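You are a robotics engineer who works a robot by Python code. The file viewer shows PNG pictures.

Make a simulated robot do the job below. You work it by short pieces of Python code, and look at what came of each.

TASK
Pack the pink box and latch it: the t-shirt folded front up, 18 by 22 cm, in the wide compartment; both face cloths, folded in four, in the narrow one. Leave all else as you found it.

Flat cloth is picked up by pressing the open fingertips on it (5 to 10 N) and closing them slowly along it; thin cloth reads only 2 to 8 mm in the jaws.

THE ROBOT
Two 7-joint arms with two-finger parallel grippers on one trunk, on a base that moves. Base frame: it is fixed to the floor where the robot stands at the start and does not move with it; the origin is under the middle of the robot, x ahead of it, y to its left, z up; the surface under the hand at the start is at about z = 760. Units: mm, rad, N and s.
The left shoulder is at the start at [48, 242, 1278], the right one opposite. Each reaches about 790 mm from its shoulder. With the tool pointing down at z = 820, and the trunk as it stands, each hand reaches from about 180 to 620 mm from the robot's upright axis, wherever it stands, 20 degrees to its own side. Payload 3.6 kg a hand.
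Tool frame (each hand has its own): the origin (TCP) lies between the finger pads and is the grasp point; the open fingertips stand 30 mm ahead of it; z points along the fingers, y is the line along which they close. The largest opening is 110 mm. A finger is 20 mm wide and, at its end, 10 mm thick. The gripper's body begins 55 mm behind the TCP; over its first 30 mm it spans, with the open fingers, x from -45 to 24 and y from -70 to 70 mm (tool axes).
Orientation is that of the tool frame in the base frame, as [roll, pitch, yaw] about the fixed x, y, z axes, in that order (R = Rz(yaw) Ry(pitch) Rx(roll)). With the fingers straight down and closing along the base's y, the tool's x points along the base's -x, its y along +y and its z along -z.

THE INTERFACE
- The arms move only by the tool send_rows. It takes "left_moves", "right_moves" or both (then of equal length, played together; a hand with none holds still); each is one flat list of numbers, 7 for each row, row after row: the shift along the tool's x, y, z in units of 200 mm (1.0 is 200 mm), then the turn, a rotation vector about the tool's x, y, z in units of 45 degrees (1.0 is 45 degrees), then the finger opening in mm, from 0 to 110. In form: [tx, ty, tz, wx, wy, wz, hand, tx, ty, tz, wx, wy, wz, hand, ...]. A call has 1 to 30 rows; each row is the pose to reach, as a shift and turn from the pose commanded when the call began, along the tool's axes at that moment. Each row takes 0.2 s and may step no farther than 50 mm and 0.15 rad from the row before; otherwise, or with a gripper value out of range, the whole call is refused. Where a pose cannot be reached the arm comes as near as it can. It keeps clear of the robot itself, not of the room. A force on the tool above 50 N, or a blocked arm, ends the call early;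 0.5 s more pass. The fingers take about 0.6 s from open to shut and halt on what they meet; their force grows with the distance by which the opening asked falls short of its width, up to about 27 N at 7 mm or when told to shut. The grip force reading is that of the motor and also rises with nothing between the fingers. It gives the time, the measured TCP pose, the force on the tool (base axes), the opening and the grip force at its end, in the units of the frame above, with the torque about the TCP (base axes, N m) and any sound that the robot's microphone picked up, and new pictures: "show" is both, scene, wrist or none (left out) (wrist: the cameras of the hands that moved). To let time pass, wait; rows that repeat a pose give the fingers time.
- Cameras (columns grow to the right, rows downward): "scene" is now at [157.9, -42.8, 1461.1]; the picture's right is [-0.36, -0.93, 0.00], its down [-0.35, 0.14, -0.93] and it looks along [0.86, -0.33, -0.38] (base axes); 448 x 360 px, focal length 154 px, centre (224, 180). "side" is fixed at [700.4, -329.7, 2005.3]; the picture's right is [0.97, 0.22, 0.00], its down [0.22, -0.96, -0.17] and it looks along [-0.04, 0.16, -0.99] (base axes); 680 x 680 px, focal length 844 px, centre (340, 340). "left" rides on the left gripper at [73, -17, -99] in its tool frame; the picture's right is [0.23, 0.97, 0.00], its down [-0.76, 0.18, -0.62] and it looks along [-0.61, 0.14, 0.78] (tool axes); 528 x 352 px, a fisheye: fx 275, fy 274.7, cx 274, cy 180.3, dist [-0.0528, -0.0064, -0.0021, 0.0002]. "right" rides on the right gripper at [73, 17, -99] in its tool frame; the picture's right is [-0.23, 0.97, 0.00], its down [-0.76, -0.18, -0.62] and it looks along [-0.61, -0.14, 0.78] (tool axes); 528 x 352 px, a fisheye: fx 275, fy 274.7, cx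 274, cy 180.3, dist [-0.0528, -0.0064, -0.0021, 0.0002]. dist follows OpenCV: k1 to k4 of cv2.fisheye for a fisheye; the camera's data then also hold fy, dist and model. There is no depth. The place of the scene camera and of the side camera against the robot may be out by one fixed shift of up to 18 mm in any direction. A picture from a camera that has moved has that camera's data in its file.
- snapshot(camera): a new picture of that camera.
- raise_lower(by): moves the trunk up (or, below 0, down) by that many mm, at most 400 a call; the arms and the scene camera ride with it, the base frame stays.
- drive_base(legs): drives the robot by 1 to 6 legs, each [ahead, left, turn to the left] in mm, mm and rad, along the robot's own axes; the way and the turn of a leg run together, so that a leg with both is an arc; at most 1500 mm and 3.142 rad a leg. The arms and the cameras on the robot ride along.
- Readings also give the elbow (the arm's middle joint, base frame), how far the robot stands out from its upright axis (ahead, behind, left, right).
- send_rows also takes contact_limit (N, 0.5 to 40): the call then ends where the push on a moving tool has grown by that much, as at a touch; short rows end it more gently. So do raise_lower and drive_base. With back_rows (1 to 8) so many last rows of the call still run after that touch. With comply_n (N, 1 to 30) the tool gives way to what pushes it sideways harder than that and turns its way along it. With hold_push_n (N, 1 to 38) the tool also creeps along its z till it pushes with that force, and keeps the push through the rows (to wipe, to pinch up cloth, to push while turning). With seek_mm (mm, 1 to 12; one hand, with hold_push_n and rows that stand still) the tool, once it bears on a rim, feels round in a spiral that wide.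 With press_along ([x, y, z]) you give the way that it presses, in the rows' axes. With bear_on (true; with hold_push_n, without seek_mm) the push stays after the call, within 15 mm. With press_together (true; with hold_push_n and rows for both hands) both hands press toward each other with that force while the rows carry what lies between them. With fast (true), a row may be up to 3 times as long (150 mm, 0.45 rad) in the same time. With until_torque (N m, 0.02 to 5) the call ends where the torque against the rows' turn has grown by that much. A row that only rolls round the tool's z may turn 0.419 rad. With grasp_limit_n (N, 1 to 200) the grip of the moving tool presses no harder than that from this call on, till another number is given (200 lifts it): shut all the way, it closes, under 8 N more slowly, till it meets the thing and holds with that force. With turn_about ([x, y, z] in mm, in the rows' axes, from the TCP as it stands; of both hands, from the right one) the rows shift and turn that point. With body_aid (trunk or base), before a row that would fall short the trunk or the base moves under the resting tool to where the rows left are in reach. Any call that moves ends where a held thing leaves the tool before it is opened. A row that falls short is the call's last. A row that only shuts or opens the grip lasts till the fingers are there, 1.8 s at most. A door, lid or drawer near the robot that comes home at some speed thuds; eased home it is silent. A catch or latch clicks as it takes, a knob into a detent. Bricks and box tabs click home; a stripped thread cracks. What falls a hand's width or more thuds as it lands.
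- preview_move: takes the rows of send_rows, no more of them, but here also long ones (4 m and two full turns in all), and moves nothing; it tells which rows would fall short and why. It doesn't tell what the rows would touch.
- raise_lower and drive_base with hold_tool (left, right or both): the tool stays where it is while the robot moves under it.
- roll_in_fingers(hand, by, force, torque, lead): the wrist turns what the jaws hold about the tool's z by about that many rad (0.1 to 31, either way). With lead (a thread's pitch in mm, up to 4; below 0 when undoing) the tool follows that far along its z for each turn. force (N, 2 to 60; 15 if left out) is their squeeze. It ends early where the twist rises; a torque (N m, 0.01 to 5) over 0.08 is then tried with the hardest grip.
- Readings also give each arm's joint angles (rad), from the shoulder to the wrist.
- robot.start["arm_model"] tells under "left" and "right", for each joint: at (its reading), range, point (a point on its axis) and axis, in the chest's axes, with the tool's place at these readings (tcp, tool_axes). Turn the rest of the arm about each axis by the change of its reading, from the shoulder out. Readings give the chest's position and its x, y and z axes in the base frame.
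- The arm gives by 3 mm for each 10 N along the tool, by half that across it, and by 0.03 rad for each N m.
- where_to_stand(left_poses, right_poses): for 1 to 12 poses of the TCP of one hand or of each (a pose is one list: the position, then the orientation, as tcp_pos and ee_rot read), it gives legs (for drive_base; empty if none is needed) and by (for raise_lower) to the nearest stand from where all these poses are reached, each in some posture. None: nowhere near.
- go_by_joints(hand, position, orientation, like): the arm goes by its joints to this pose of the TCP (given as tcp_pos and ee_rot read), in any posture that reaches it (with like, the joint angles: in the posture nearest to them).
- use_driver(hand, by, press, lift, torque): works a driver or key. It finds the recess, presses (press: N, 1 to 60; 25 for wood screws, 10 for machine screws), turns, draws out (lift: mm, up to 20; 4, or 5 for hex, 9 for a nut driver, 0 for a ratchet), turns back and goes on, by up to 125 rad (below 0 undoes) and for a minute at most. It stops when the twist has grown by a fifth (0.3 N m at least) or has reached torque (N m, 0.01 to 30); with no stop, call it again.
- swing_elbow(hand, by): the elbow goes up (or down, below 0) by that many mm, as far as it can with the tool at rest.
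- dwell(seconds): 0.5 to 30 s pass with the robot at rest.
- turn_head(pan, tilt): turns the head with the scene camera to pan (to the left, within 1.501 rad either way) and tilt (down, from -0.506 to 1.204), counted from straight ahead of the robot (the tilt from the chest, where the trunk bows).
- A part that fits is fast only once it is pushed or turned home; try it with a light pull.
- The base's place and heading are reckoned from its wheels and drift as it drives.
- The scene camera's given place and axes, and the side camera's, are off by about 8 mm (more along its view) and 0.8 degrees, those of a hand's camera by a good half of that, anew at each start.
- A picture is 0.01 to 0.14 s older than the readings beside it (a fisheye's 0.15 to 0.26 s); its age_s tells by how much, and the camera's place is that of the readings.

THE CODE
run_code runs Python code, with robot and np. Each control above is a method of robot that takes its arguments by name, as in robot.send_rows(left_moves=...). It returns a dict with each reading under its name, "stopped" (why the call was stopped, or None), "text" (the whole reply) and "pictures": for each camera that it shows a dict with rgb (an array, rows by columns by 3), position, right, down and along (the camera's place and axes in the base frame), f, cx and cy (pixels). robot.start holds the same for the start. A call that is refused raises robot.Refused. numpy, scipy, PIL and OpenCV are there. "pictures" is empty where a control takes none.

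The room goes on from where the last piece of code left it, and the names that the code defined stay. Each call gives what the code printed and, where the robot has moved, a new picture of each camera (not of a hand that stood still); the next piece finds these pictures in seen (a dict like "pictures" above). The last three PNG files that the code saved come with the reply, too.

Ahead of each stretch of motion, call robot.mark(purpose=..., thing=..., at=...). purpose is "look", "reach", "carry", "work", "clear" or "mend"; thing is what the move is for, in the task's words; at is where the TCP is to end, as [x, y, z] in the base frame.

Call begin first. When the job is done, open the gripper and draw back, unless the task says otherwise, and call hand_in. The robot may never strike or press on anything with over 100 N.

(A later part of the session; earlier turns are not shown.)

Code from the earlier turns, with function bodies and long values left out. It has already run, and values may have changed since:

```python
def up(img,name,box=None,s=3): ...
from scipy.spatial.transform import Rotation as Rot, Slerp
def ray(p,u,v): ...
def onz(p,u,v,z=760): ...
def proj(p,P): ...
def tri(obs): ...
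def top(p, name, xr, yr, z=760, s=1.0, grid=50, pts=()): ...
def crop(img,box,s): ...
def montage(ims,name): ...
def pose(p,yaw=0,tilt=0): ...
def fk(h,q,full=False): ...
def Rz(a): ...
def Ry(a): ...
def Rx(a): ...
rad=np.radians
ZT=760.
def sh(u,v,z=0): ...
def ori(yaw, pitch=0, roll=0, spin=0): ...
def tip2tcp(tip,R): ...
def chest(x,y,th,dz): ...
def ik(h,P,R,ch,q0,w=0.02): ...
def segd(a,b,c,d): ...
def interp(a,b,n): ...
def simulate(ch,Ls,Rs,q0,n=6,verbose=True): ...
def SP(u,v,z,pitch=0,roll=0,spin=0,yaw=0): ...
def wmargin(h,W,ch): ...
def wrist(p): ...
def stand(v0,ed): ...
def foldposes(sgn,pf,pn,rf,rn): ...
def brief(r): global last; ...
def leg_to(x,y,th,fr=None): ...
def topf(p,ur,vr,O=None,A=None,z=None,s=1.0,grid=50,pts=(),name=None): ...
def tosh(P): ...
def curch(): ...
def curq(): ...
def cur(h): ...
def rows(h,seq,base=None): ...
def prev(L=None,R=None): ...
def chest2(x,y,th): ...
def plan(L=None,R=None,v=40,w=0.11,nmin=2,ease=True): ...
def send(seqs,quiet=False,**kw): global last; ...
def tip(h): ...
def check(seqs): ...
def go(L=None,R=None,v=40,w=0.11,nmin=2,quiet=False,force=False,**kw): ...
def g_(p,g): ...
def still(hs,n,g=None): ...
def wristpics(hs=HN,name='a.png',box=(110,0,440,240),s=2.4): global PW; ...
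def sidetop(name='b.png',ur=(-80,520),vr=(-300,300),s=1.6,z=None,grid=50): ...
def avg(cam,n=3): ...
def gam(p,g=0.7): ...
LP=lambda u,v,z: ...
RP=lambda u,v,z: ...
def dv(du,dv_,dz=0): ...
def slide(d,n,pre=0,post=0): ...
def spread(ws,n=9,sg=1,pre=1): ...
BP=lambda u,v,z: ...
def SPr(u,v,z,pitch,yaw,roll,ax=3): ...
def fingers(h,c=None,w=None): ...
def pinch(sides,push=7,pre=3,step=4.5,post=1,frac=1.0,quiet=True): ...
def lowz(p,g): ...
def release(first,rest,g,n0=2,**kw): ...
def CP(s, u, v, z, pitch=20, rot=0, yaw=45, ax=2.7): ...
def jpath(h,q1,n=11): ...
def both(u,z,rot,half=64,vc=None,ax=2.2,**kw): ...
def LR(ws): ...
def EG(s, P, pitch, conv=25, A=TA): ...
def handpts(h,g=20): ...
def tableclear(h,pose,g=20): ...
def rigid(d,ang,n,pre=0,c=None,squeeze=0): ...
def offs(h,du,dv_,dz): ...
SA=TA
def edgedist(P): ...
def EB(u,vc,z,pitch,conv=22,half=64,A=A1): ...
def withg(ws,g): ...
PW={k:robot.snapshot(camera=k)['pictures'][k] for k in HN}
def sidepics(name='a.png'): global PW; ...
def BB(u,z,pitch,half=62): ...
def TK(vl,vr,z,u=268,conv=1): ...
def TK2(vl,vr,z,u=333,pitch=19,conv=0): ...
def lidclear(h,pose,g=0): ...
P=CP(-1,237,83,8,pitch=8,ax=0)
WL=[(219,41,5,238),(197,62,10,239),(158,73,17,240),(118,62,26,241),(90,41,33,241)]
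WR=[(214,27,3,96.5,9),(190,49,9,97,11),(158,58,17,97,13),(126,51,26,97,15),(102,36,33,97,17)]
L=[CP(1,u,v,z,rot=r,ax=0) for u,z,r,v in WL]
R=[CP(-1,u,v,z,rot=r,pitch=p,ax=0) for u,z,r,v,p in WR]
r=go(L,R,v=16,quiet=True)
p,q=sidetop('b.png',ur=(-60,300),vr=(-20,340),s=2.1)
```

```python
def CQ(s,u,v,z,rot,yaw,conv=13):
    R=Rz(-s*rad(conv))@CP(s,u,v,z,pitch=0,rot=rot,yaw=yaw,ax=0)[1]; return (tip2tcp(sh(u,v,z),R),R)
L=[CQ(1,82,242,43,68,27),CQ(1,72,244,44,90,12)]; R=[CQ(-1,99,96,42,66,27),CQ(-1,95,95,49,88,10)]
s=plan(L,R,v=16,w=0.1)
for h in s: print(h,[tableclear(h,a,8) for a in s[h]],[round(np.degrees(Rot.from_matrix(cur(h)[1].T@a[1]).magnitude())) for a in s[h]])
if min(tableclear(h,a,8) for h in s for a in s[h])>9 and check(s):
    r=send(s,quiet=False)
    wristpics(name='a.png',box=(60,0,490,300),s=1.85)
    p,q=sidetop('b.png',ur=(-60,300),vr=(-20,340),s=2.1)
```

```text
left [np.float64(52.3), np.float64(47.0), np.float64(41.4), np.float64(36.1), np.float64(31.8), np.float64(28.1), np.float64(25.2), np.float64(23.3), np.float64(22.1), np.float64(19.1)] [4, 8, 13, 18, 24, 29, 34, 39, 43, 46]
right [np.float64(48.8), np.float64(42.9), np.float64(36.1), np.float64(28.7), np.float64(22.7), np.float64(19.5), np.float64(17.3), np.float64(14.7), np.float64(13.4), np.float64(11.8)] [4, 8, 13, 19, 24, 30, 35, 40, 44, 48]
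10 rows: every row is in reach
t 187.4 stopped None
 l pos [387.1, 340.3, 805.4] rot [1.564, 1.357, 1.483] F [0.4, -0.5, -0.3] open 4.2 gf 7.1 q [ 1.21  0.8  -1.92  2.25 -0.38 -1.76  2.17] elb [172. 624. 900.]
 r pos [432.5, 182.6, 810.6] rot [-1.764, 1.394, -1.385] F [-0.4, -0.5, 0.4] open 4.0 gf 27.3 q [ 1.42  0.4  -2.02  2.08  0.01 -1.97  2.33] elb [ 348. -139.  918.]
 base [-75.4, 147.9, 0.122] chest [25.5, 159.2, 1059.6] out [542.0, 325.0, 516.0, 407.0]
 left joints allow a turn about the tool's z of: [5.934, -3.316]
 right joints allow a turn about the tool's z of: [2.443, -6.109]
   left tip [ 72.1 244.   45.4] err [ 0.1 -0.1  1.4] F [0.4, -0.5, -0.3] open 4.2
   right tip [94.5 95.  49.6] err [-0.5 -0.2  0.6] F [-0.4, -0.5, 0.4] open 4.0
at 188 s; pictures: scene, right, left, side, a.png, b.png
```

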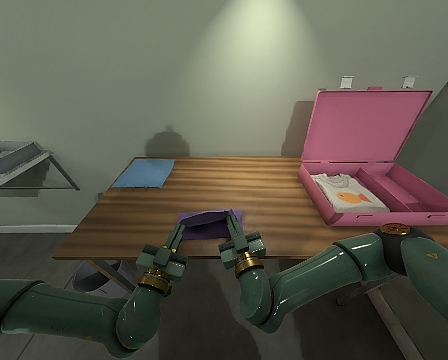

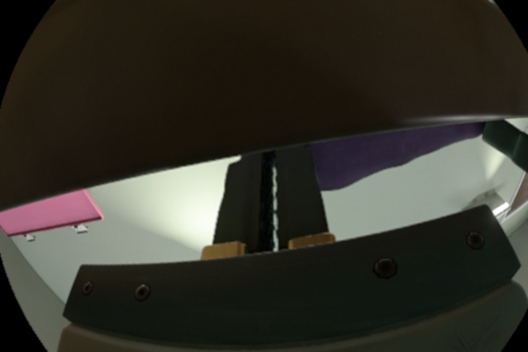

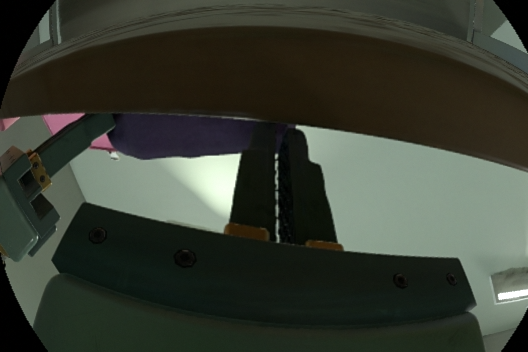

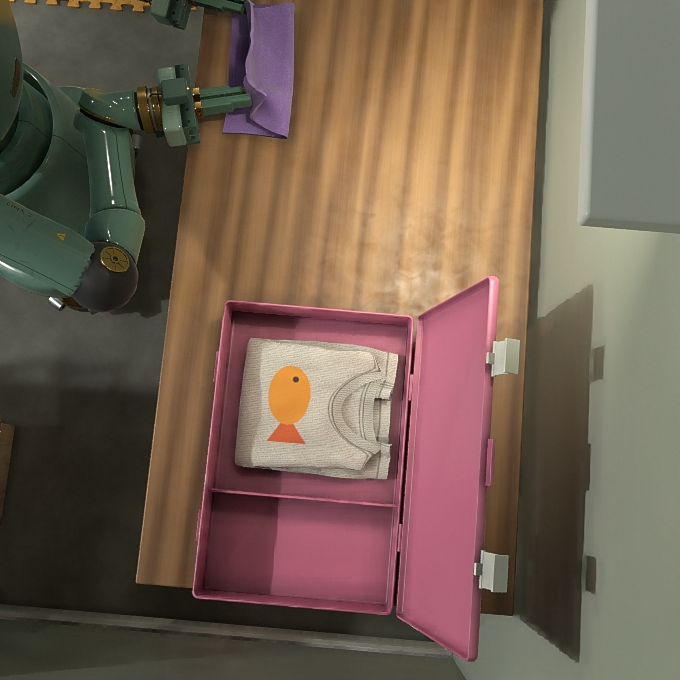

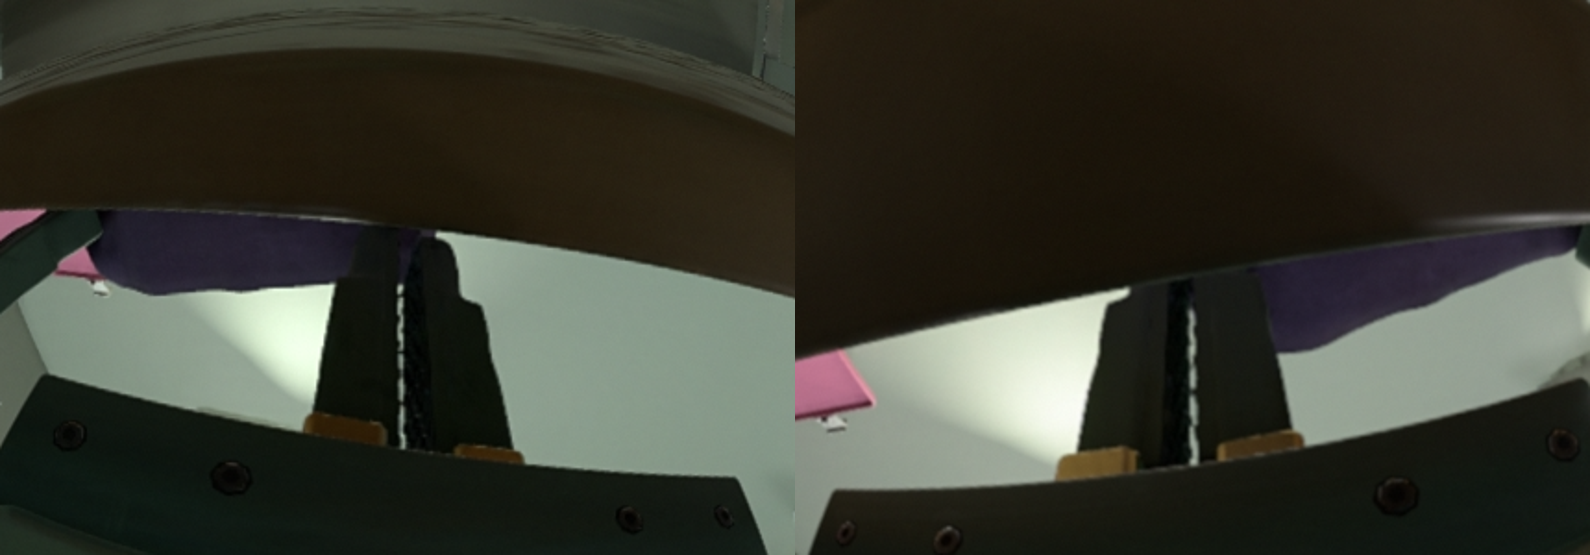

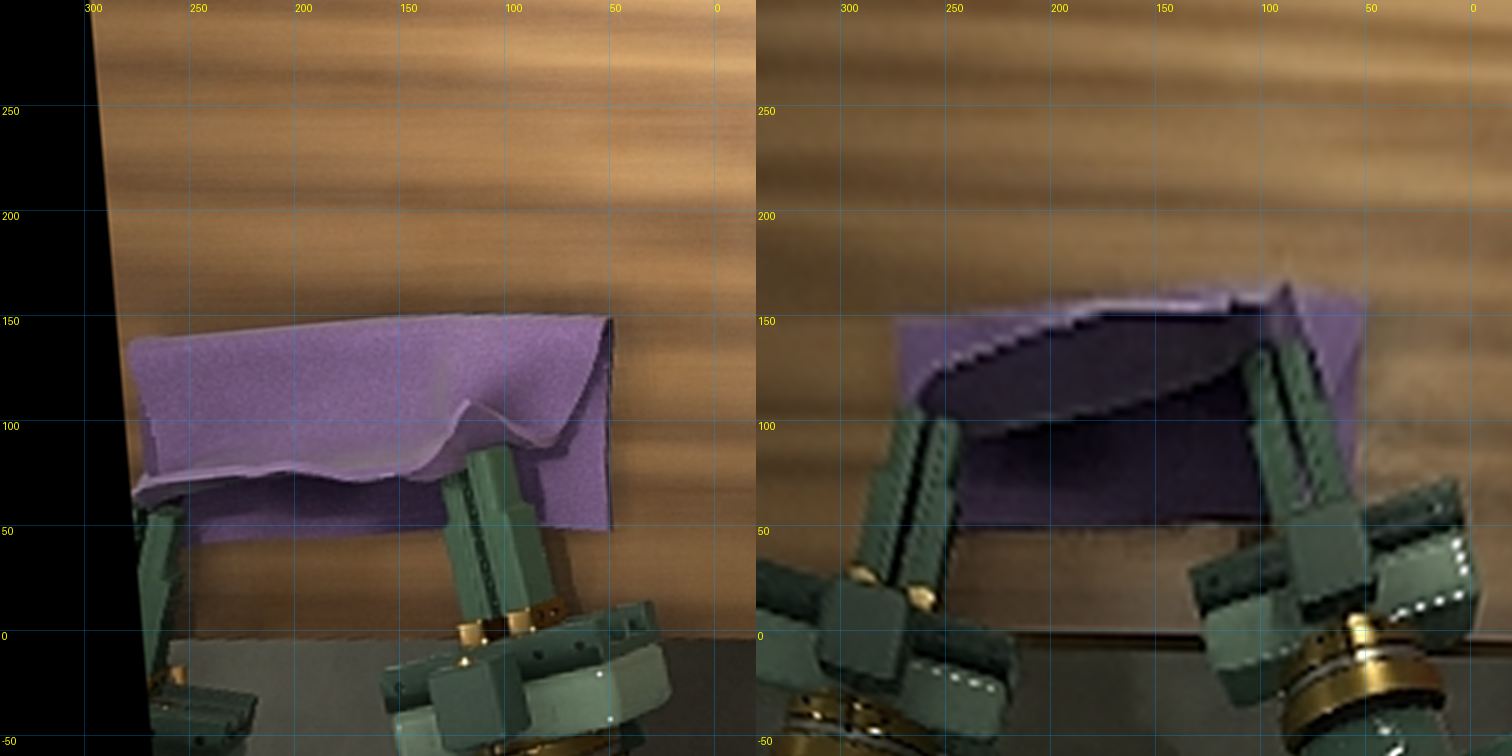

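```python
robot.mark(purpose='clear',thing='face cloth',at=CQ(-1,20,85,62,76,10)[0].round().tolist())
r=release({'left':offs('left',1,0,-2),'right':offs('right',0,0,-1)},
          {'left':[g_(CQ(1,35,250,45,88,12),18),g_(CQ(1,5,262,62,76,10),18)],'right':[g_(CQ(-1,55,90,48,86,10),18),g_(CQ(-1,20,85,62,76,10),18)]},18,n0=2,v=25,w=0.1)
p,q=sidetop('b.png',ur=(-60,300),vr=(-20,340),s=2.1)
wristpics(name='a.png',box=(60,0,490,300),s=1.85)
```

```text
lowest {'left': np.float64(29.6), 'right': np.float64(35.0)}
7 rows: left hand would fall short: row 7 (row 7: joint 4 at its end (1 is at the shoulder); short by 12.0 mm and 0.07 rad; the last pose is in reach with the trunk moved by 50.0 mm; with body_aid the robot looks for a place from which the rows are in reach)
Traceback (most recent call last):
  File "code76", line 2, in <module>
    r=release({'left':offs('left',1,0,-2),'right':offs('right',0,0,-1)},
  File "code33", line 13, in release
    if not check(s): raise RuntimeError('short')
                     ^^^^^^^^^^^^^^^^^^^^^^^^^^^
RuntimeError: short
at 188 s; pictures: scene, side
```

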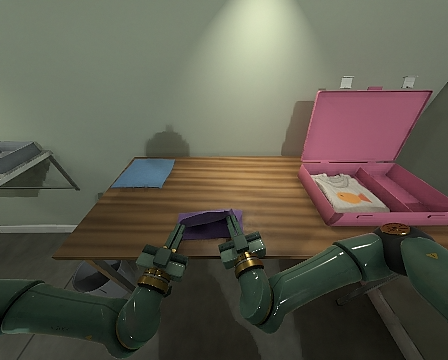

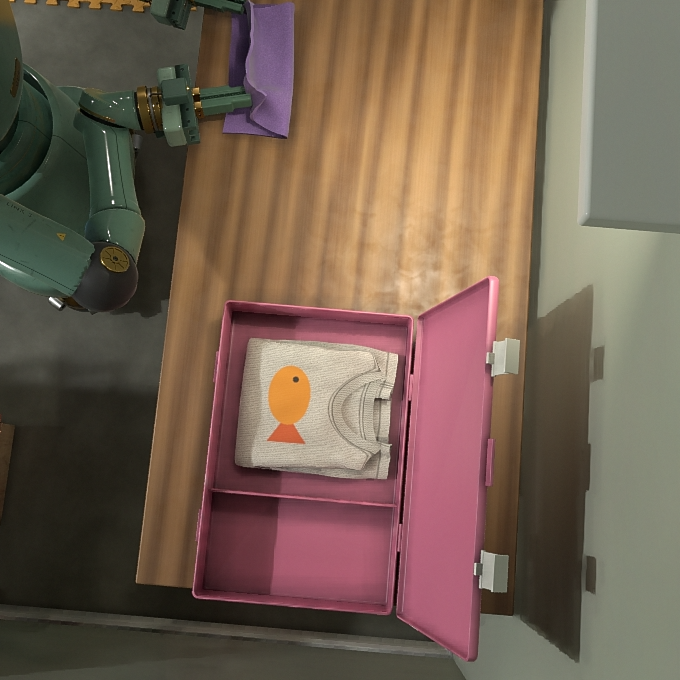

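```python
r=release({'left':offs('left',1,0,-2),'right':offs('right',0,0,-1)},
          {'left':[g_(CQ(1,40,252,46,83,12),18),g_(CQ(1,15,268,62,66,10),18)],'right':[g_(CQ(-1,55,90,48,83,10),18),g_(CQ(-1,22,85,62,66,10),18)]},18,n0=2,v=25,w=0.1)
p,q=sidetop('b.png',ur=(-60,300),vr=(-20,340),s=2.1)
wristpics(name='a.png',box=(60,0,490,300),s=1.85)
```

```text
lowest {'left': np.float64(29.6), 'right': np.float64(34.9)}
8 rows: left hand would fall short: row 6, 7, 8 (row 6: joint 4 at its end (1 is at the shoulder); short by 5.0 mm and 0.035 rad; the last pose is in reach with the trunk moved by 50.0 mm; with body_aid the robot looks for a place from which the rows are in reach)
Traceback (most recent call last):
  File "code77", line 1, in <module>
    r=release({'left':offs('left',1,0,-2),'right':offs('right',0,0,-1)},
  File "code33", line 13, in release
    if not check(s): raise RuntimeError('short')
                     ^^^^^^^^^^^^^^^^^^^^^^^^^^^
RuntimeError: short
at 188 s; pictures: scene, side
```

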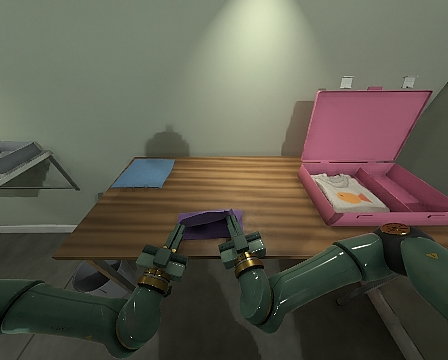

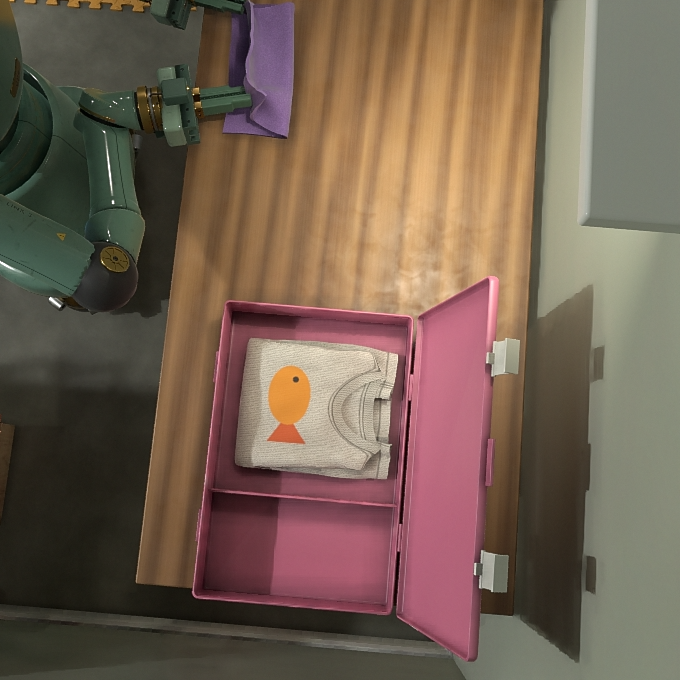

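```python
r=release({'left':offs('left',1,0,-2),'right':offs('right',0,0,-1)},
          {'left':[g_(CQ(1,48,256,44,90,12),18),g_(CQ(1,28,290,46,88,12),18)],'right':[g_(CQ(-1,55,90,48,86,10),18),g_(CQ(-1,24,85,58,76,10),18)]},18,n0=2,v=25,w=0.1)
p,q=sidetop('b.png',ur=(-60,300),vr=(-20,340),s=2.1)
wristpics(name='a.png',box=(60,0,490,300),s=1.85)
```

```text
lowest {'left': np.float64(29.6), 'right': np.float64(34.9)}
6 rows: every row is in reach
   left tip [ 27.5 290.1  43.6] err [-0.5  0.1 -2.4] F [0.1, -0.3, 0.0] open 18.3
   right tip [24.5 84.2 56.8] err [ 0.6 -0.6 -1.2] F [-0.6, 0.4, -0.4] open 17.7
at 190 s; pictures: scene, right, left, side, b.png, a.png
```

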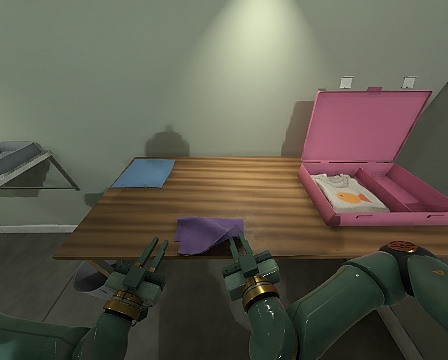

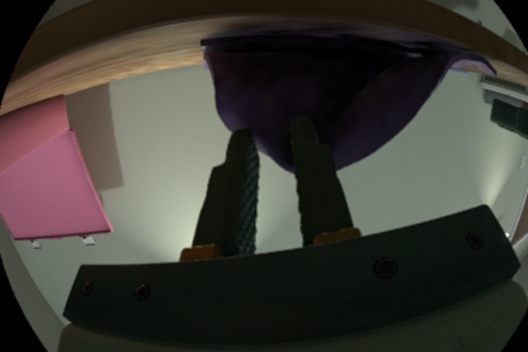

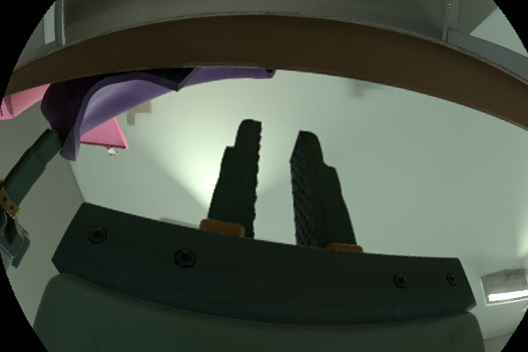

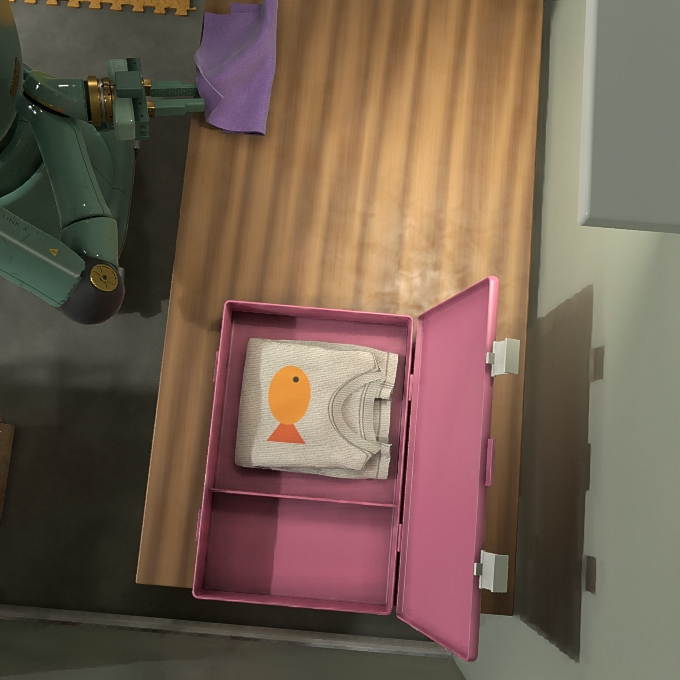

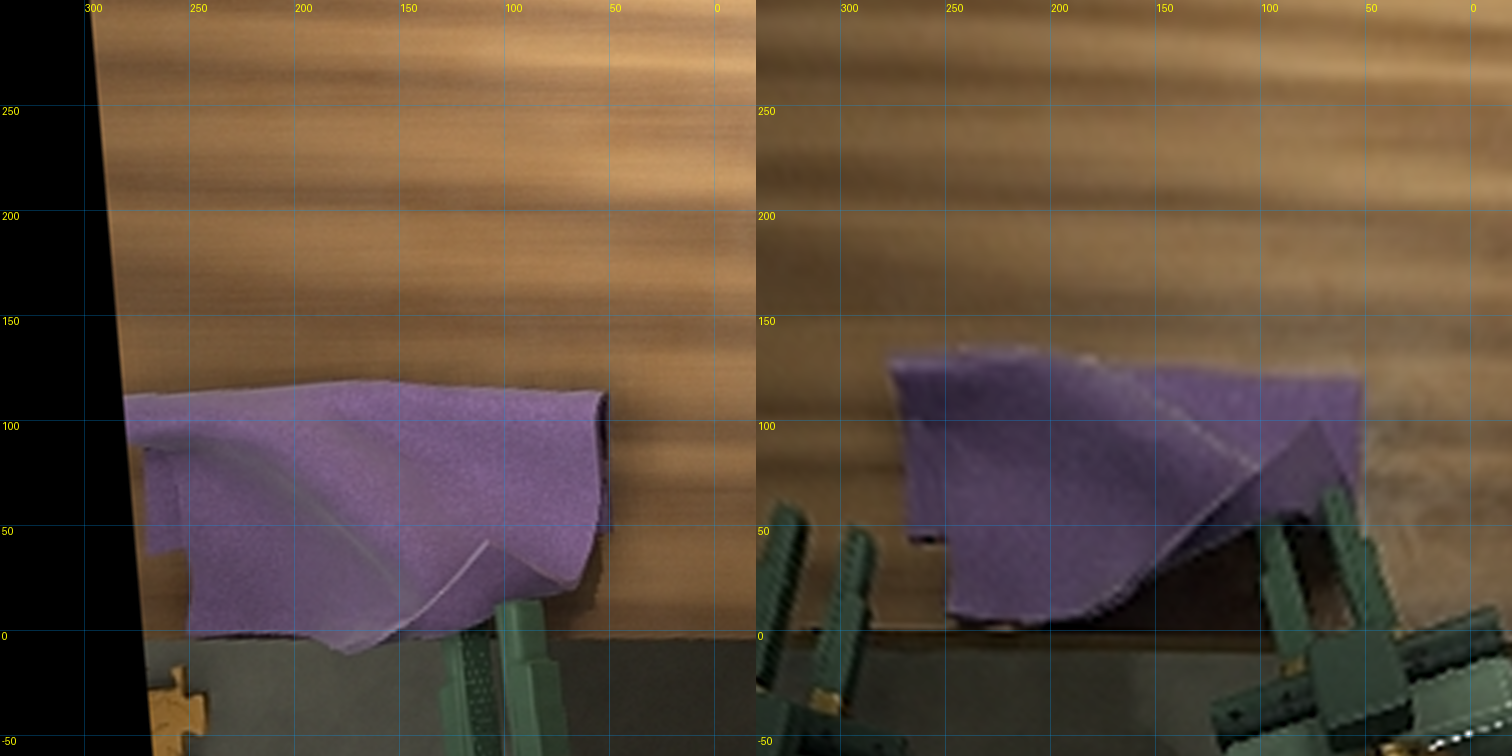

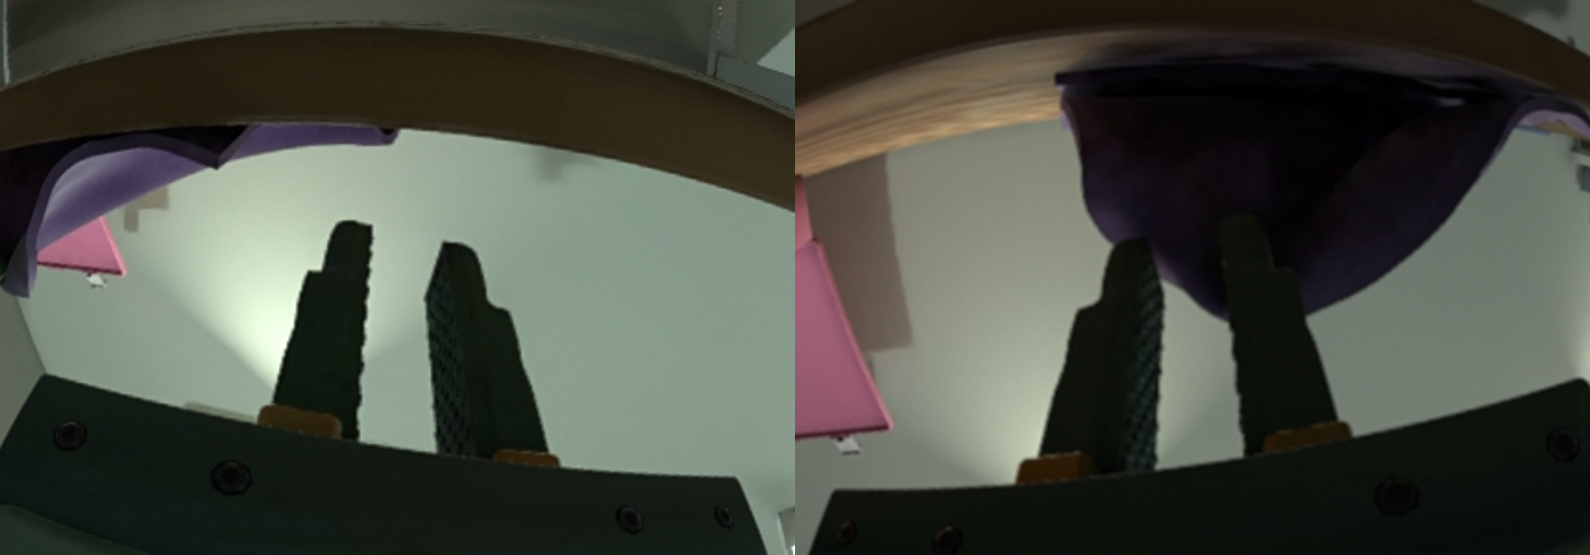

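```python
def avgpic(k,n=6):
    ps=[robot.snapshot(camera=k)['pictures'][k] for _ in range(n)]; p=dict(ps[-1]); p['f32']=np.mean([a['rgb'].astype(np.float32) for a in ps],0); p['rgb']=p['f32'].round().astype(np.uint8); return p
pr=avgpic('right',3); pl=avgpic('left',2)
def boost(p,k): return np.clip(p['f32']*k,0,255).astype(np.uint8)
montage([crop(boost(pr,4),(180,20,400,220),4),crop(boost(pl,2.5),(0,40,160,200),5)],'a.png')
crop(p['rgb'],(160,0,300,150),7).save('b.png')
```

```text
at 190 s; pictures: a.png, b.png
```

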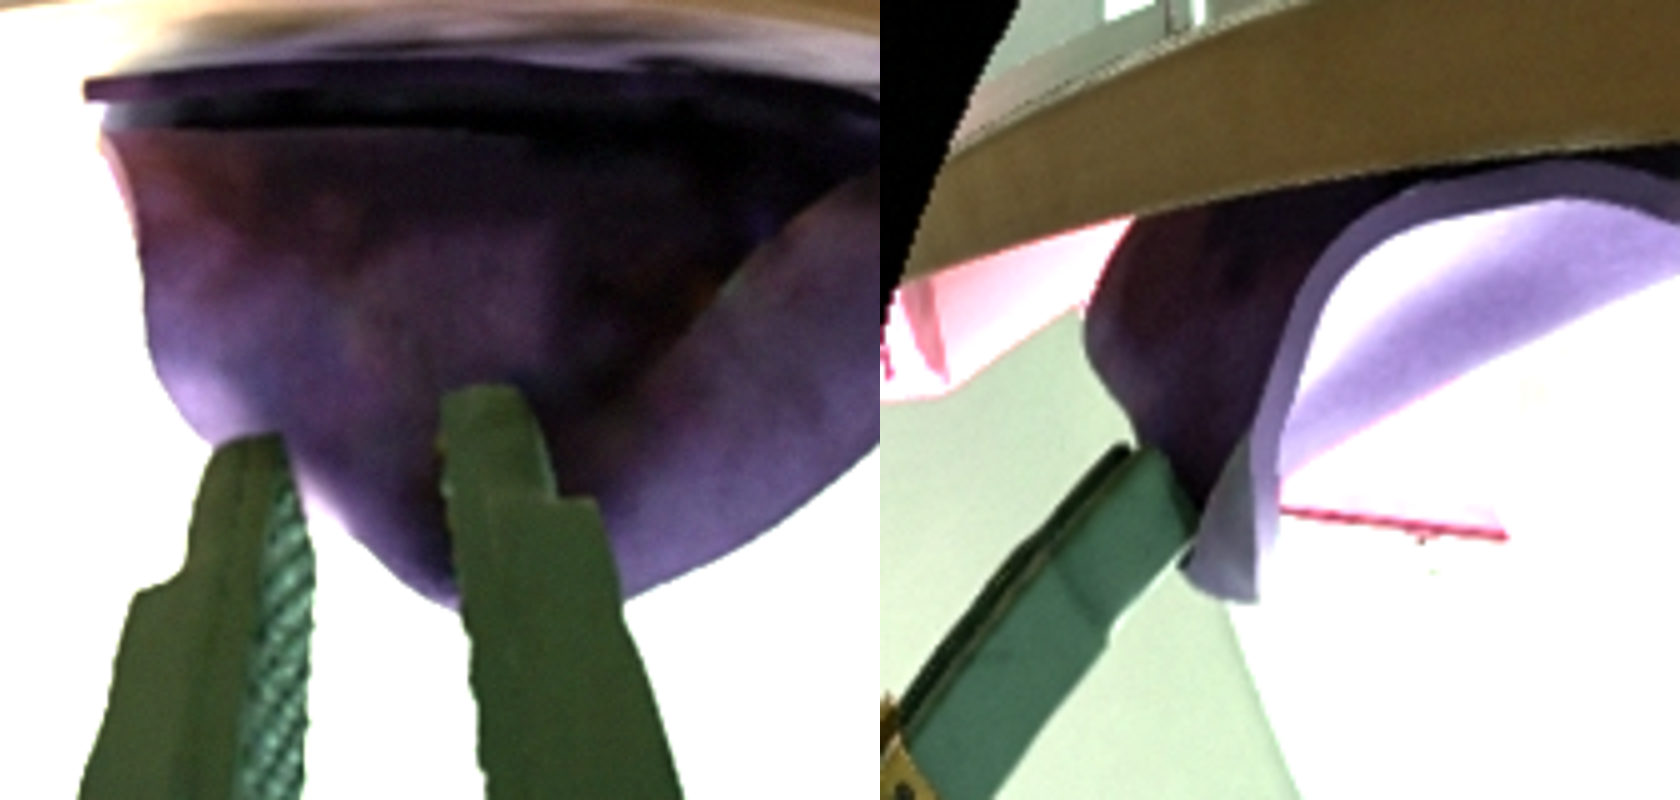

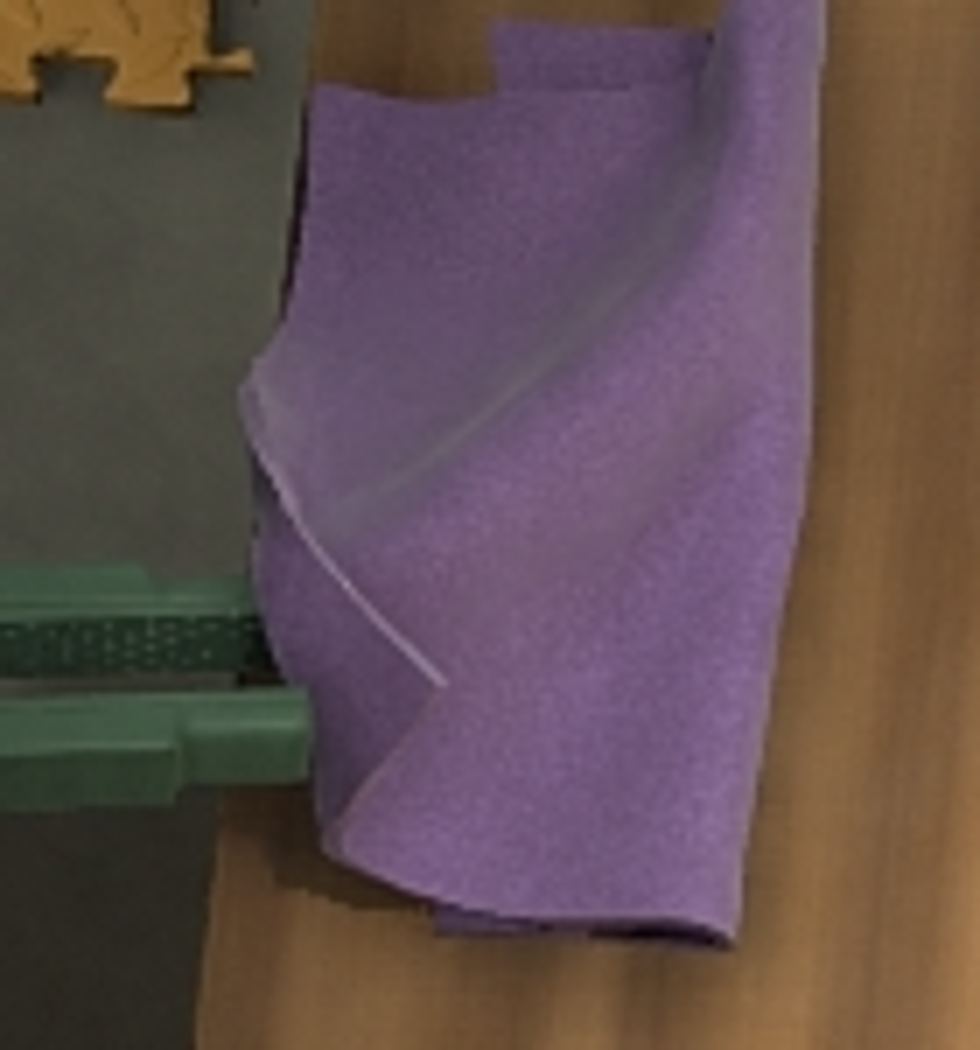

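```python
T=SP(20,217,45,0,0,0,20)
robot.mark(purpose='mend',thing='face cloth',at=SP(20,217,4,0,0,0,20)[0].round().tolist())
L=[g_(SP(28,268,62,48,-6,0,4),30),g_(T,38)]
s=plan(L,None,v=30,w=0.125)
print([float(tableclear('left',a,30)) for a in s['left']])
if check(s) and min(tableclear('left',a,30) for a in s['left'])>12:
    r=send(s)
    wristpics(['left'],name='a.png',box=(60,0,490,300),s=1.85)
    topf(PW['left'],(-30,130),(120,310),z=ZT+4,s=5,grid=20,pts=fingers('left'),name='b.png')
```

```text
[56.9, 63.5, 70.6, 78.4, 86.6, 94.8, 102.2, 108.2, 113.2, 117.9, 121.9, 125.1, 127.5, 128.9, 129.7, 130.0]
16 rows: left hand would fall short: row 3, 4, 5, 6, 7, 8, 9, 10, 11, 12, 13, 14, 15, 16 (row 3: joint 4 at its end (1 is at the shoulder); short by 3.0 mm and 0.035 rad; another posture of the arm reaches the last pose; with body_aid the robot looks for a place from which the rows are in reach)
at 190 s; pictures: scene, side
```

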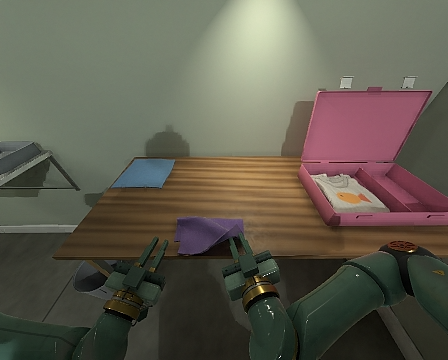

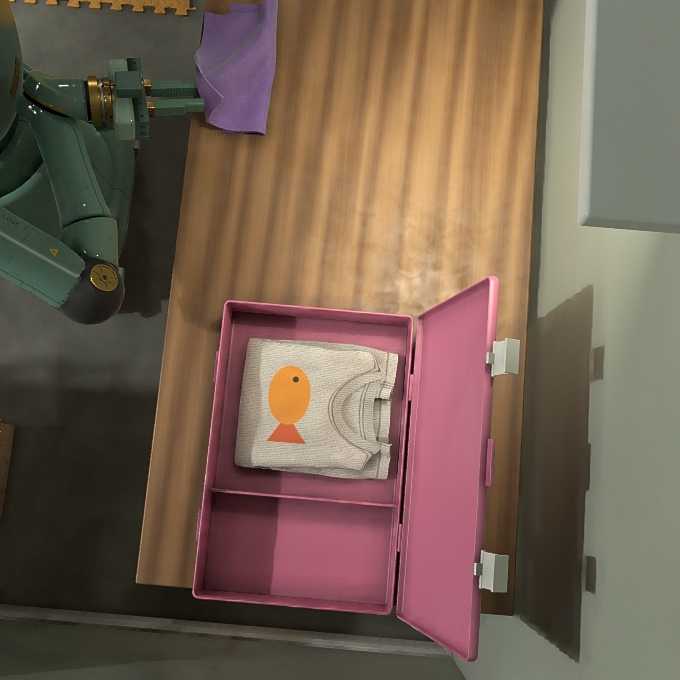

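```python
L=[g_(SP(62,286,58,62,-9,0,0),26),g_(SP(55,255,62,28,-5,0,8),34),g_(T,38)]
s=plan(L,None,v=30,w=0.125)
print([float(tableclear('left',a,30)) for a in s['left']])
if check(s) and min(tableclear('left',a,30) for a in s['left'])>12:
    r=send(s)
    wristpics(['left'],name='a.png',box=(60,0,490,300),s=1.85)
    topf(PW['left'],(-30,130),(120,310),z=ZT+4,s=5,grid=20,pts=fingers('left'),name='b.png')
```

```text
[49.8, 49.8, 51.1, 54.2, 59.7, 67.9, 78.9, 92.0, 104.9, 115.5, 122.7, 127.3, 130.1, 131.5, 131.6, 130.0]
16 rows: left hand would fall short: row 6, 7, 8, 9 (row 6: joint 4 at its end (1 is at the shoulder); short by 7.0 mm and 0.105 rad; another posture of the arm reaches the last pose; with body_aid the robot looks for a place from which the rows are in reach)
at 190 s; pictures: scene, side
```

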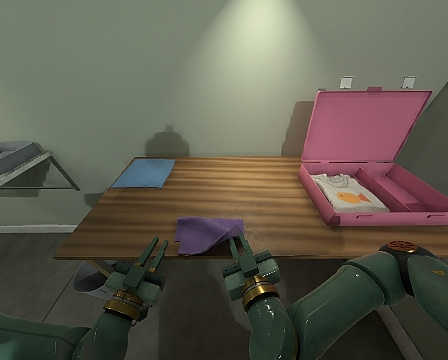

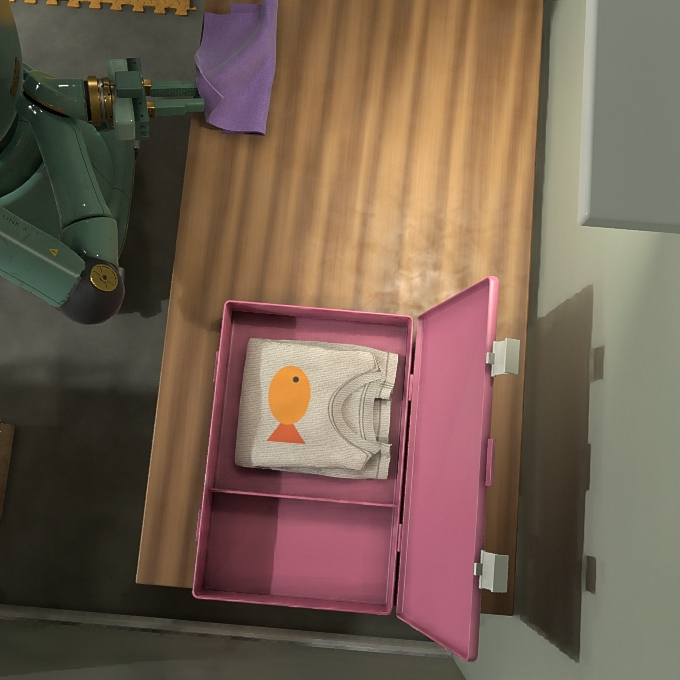

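```python
for u1 in (78,90,100):
    L=[g_(SP(u1,282,55,60,-6,0,0),26),g_(SP(u1-16,252,58,28,-3,0,8),34),g_(T,38)]
    s=plan(L,None,v=30,w=0.125)
    if check(s) and min(tableclear('left',a,30) for a in s['left'])>12:
        r=send(s)
        wristpics(['left'],name='a.png',box=(60,0,490,300),s=1.85)
        topf(PW['left'],(-30,130),(120,310),z=ZT+4,s=5,grid=20,pts=fingers('left'),name='b.png')
        break
```

```text
16 rows: every row is in reach
t 193.9 stopped None
 l pos [369.4, 304.4, 837.3] rot [3.137, 0.006, -2.653] F [-0.3, 0.2, 0.1] open 36.5 gf 0.0 q [ 1.6   0.55 -1.38  2.02  2.13 -2.13  2.54] elb [270. 574. 991.]
 r pos [365.7, 162.4, 824.1] rot [-2.526, 1.268, -2.138] F [-0.4, 0.3, -1.3] open 17.7 gf 0.1 q [ 1.28  0.45 -1.89  2.37  0.25 -2.18  2.2 ] elb [ 325. -161.  893.]
 base [-75.5, 147.9, 0.122] chest [25.1, 158.7, 1060.0] out [520.0, 325.0, 443.0, 422.0]
 left joints allow a turn about the tool's z of: [5.934, -0.524]
   left tip [ 20.3 217.9  47.3] err [0.1 0.7 2.3] F [-0.3, 0.2, 0.1] open 36.5
at 194 s; pictures: scene, left, side, a.png, b.png
```

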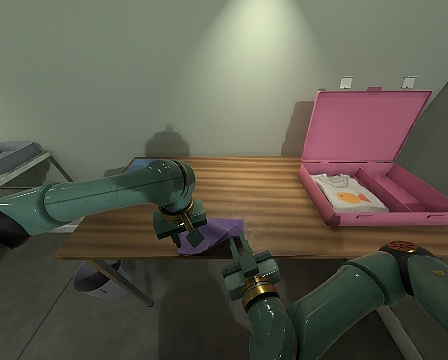

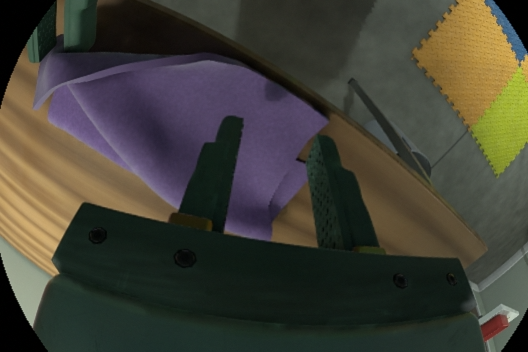

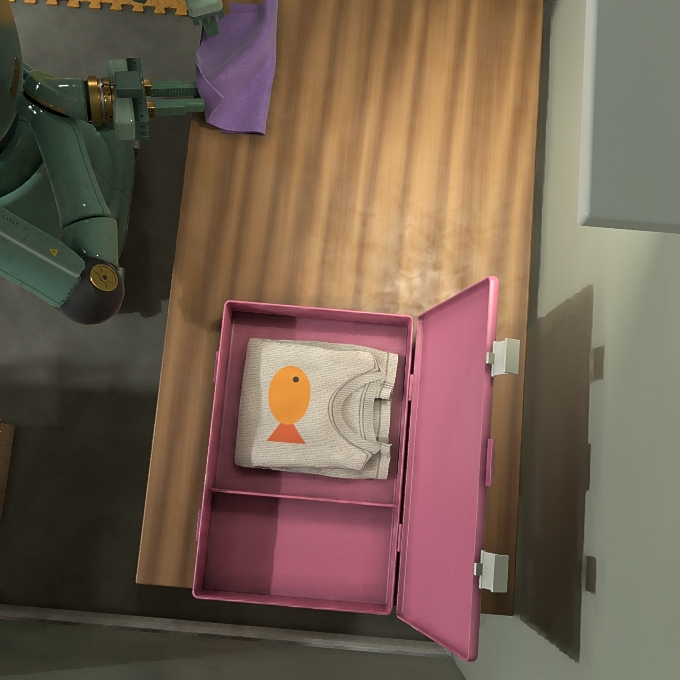

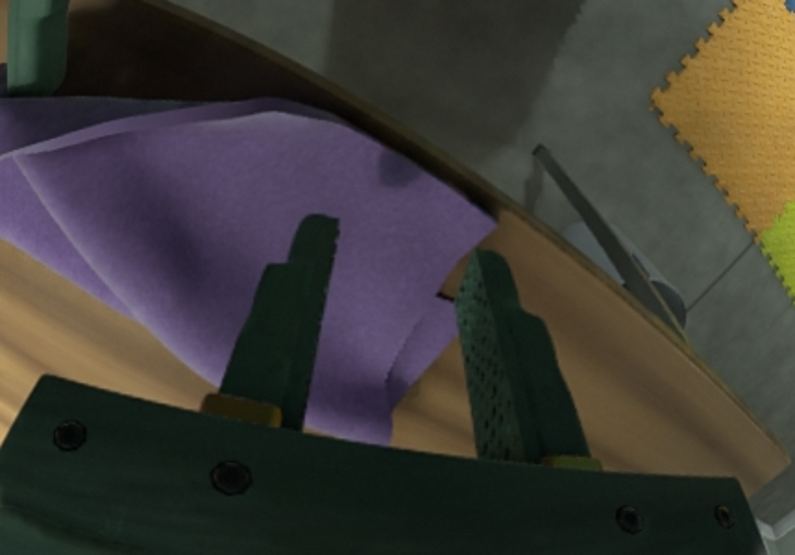

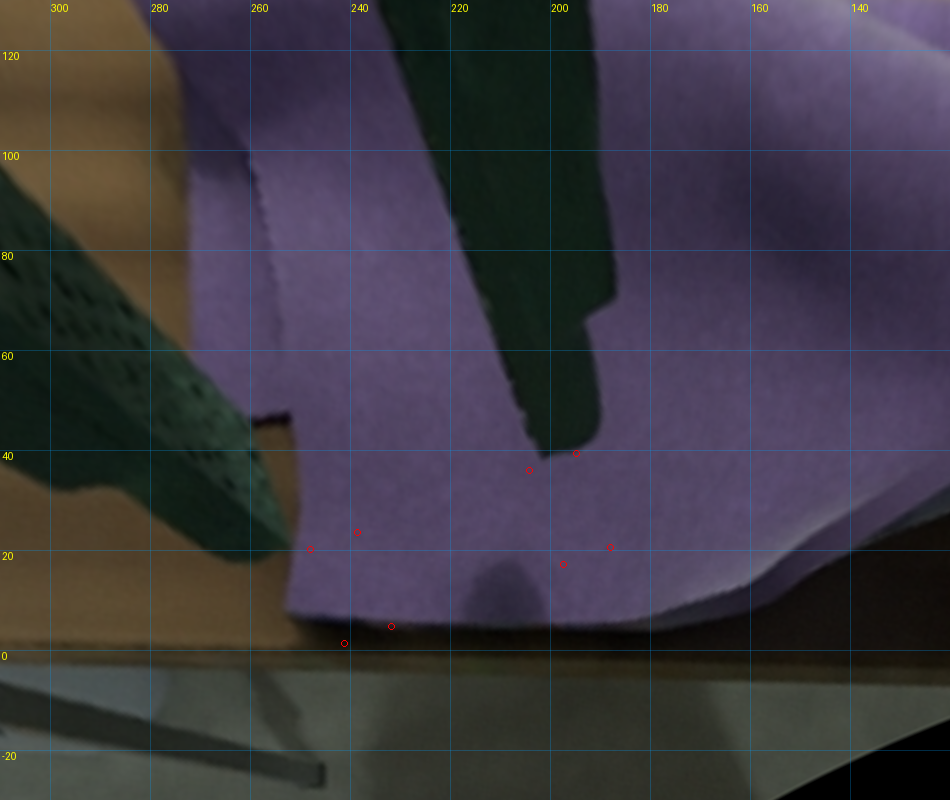

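```python
r=go(L=[g_(SP(24,215,7,0,0,0,20),40)],v=14,quiet=True)
r=pinch({'left':-1},push=7,pre=3,post=2,frac=0.85)
print(r['left_gripper_force'])
wristpics(name='a.png',box=(60,0,490,300),s=1.85)
p,q=sidetop('b.png',ur=(-60,300),vr=(-20,340),s=2.1)
```

```text
4 rows: every row is in reach
   left tip [ 22.8 213.1   5.5] err [-0.9 -2.  -1.5] F [0.0, -0.7, 1.7] open 39.5
   left tip [ 29.4 200.    3.9] err [ 1.2  1.3 -1.6] F [-1.5, 2.1, 7.0] open 4.6
26.6
at 198 s; pictures: scene, left, side, a.png, b.png
```

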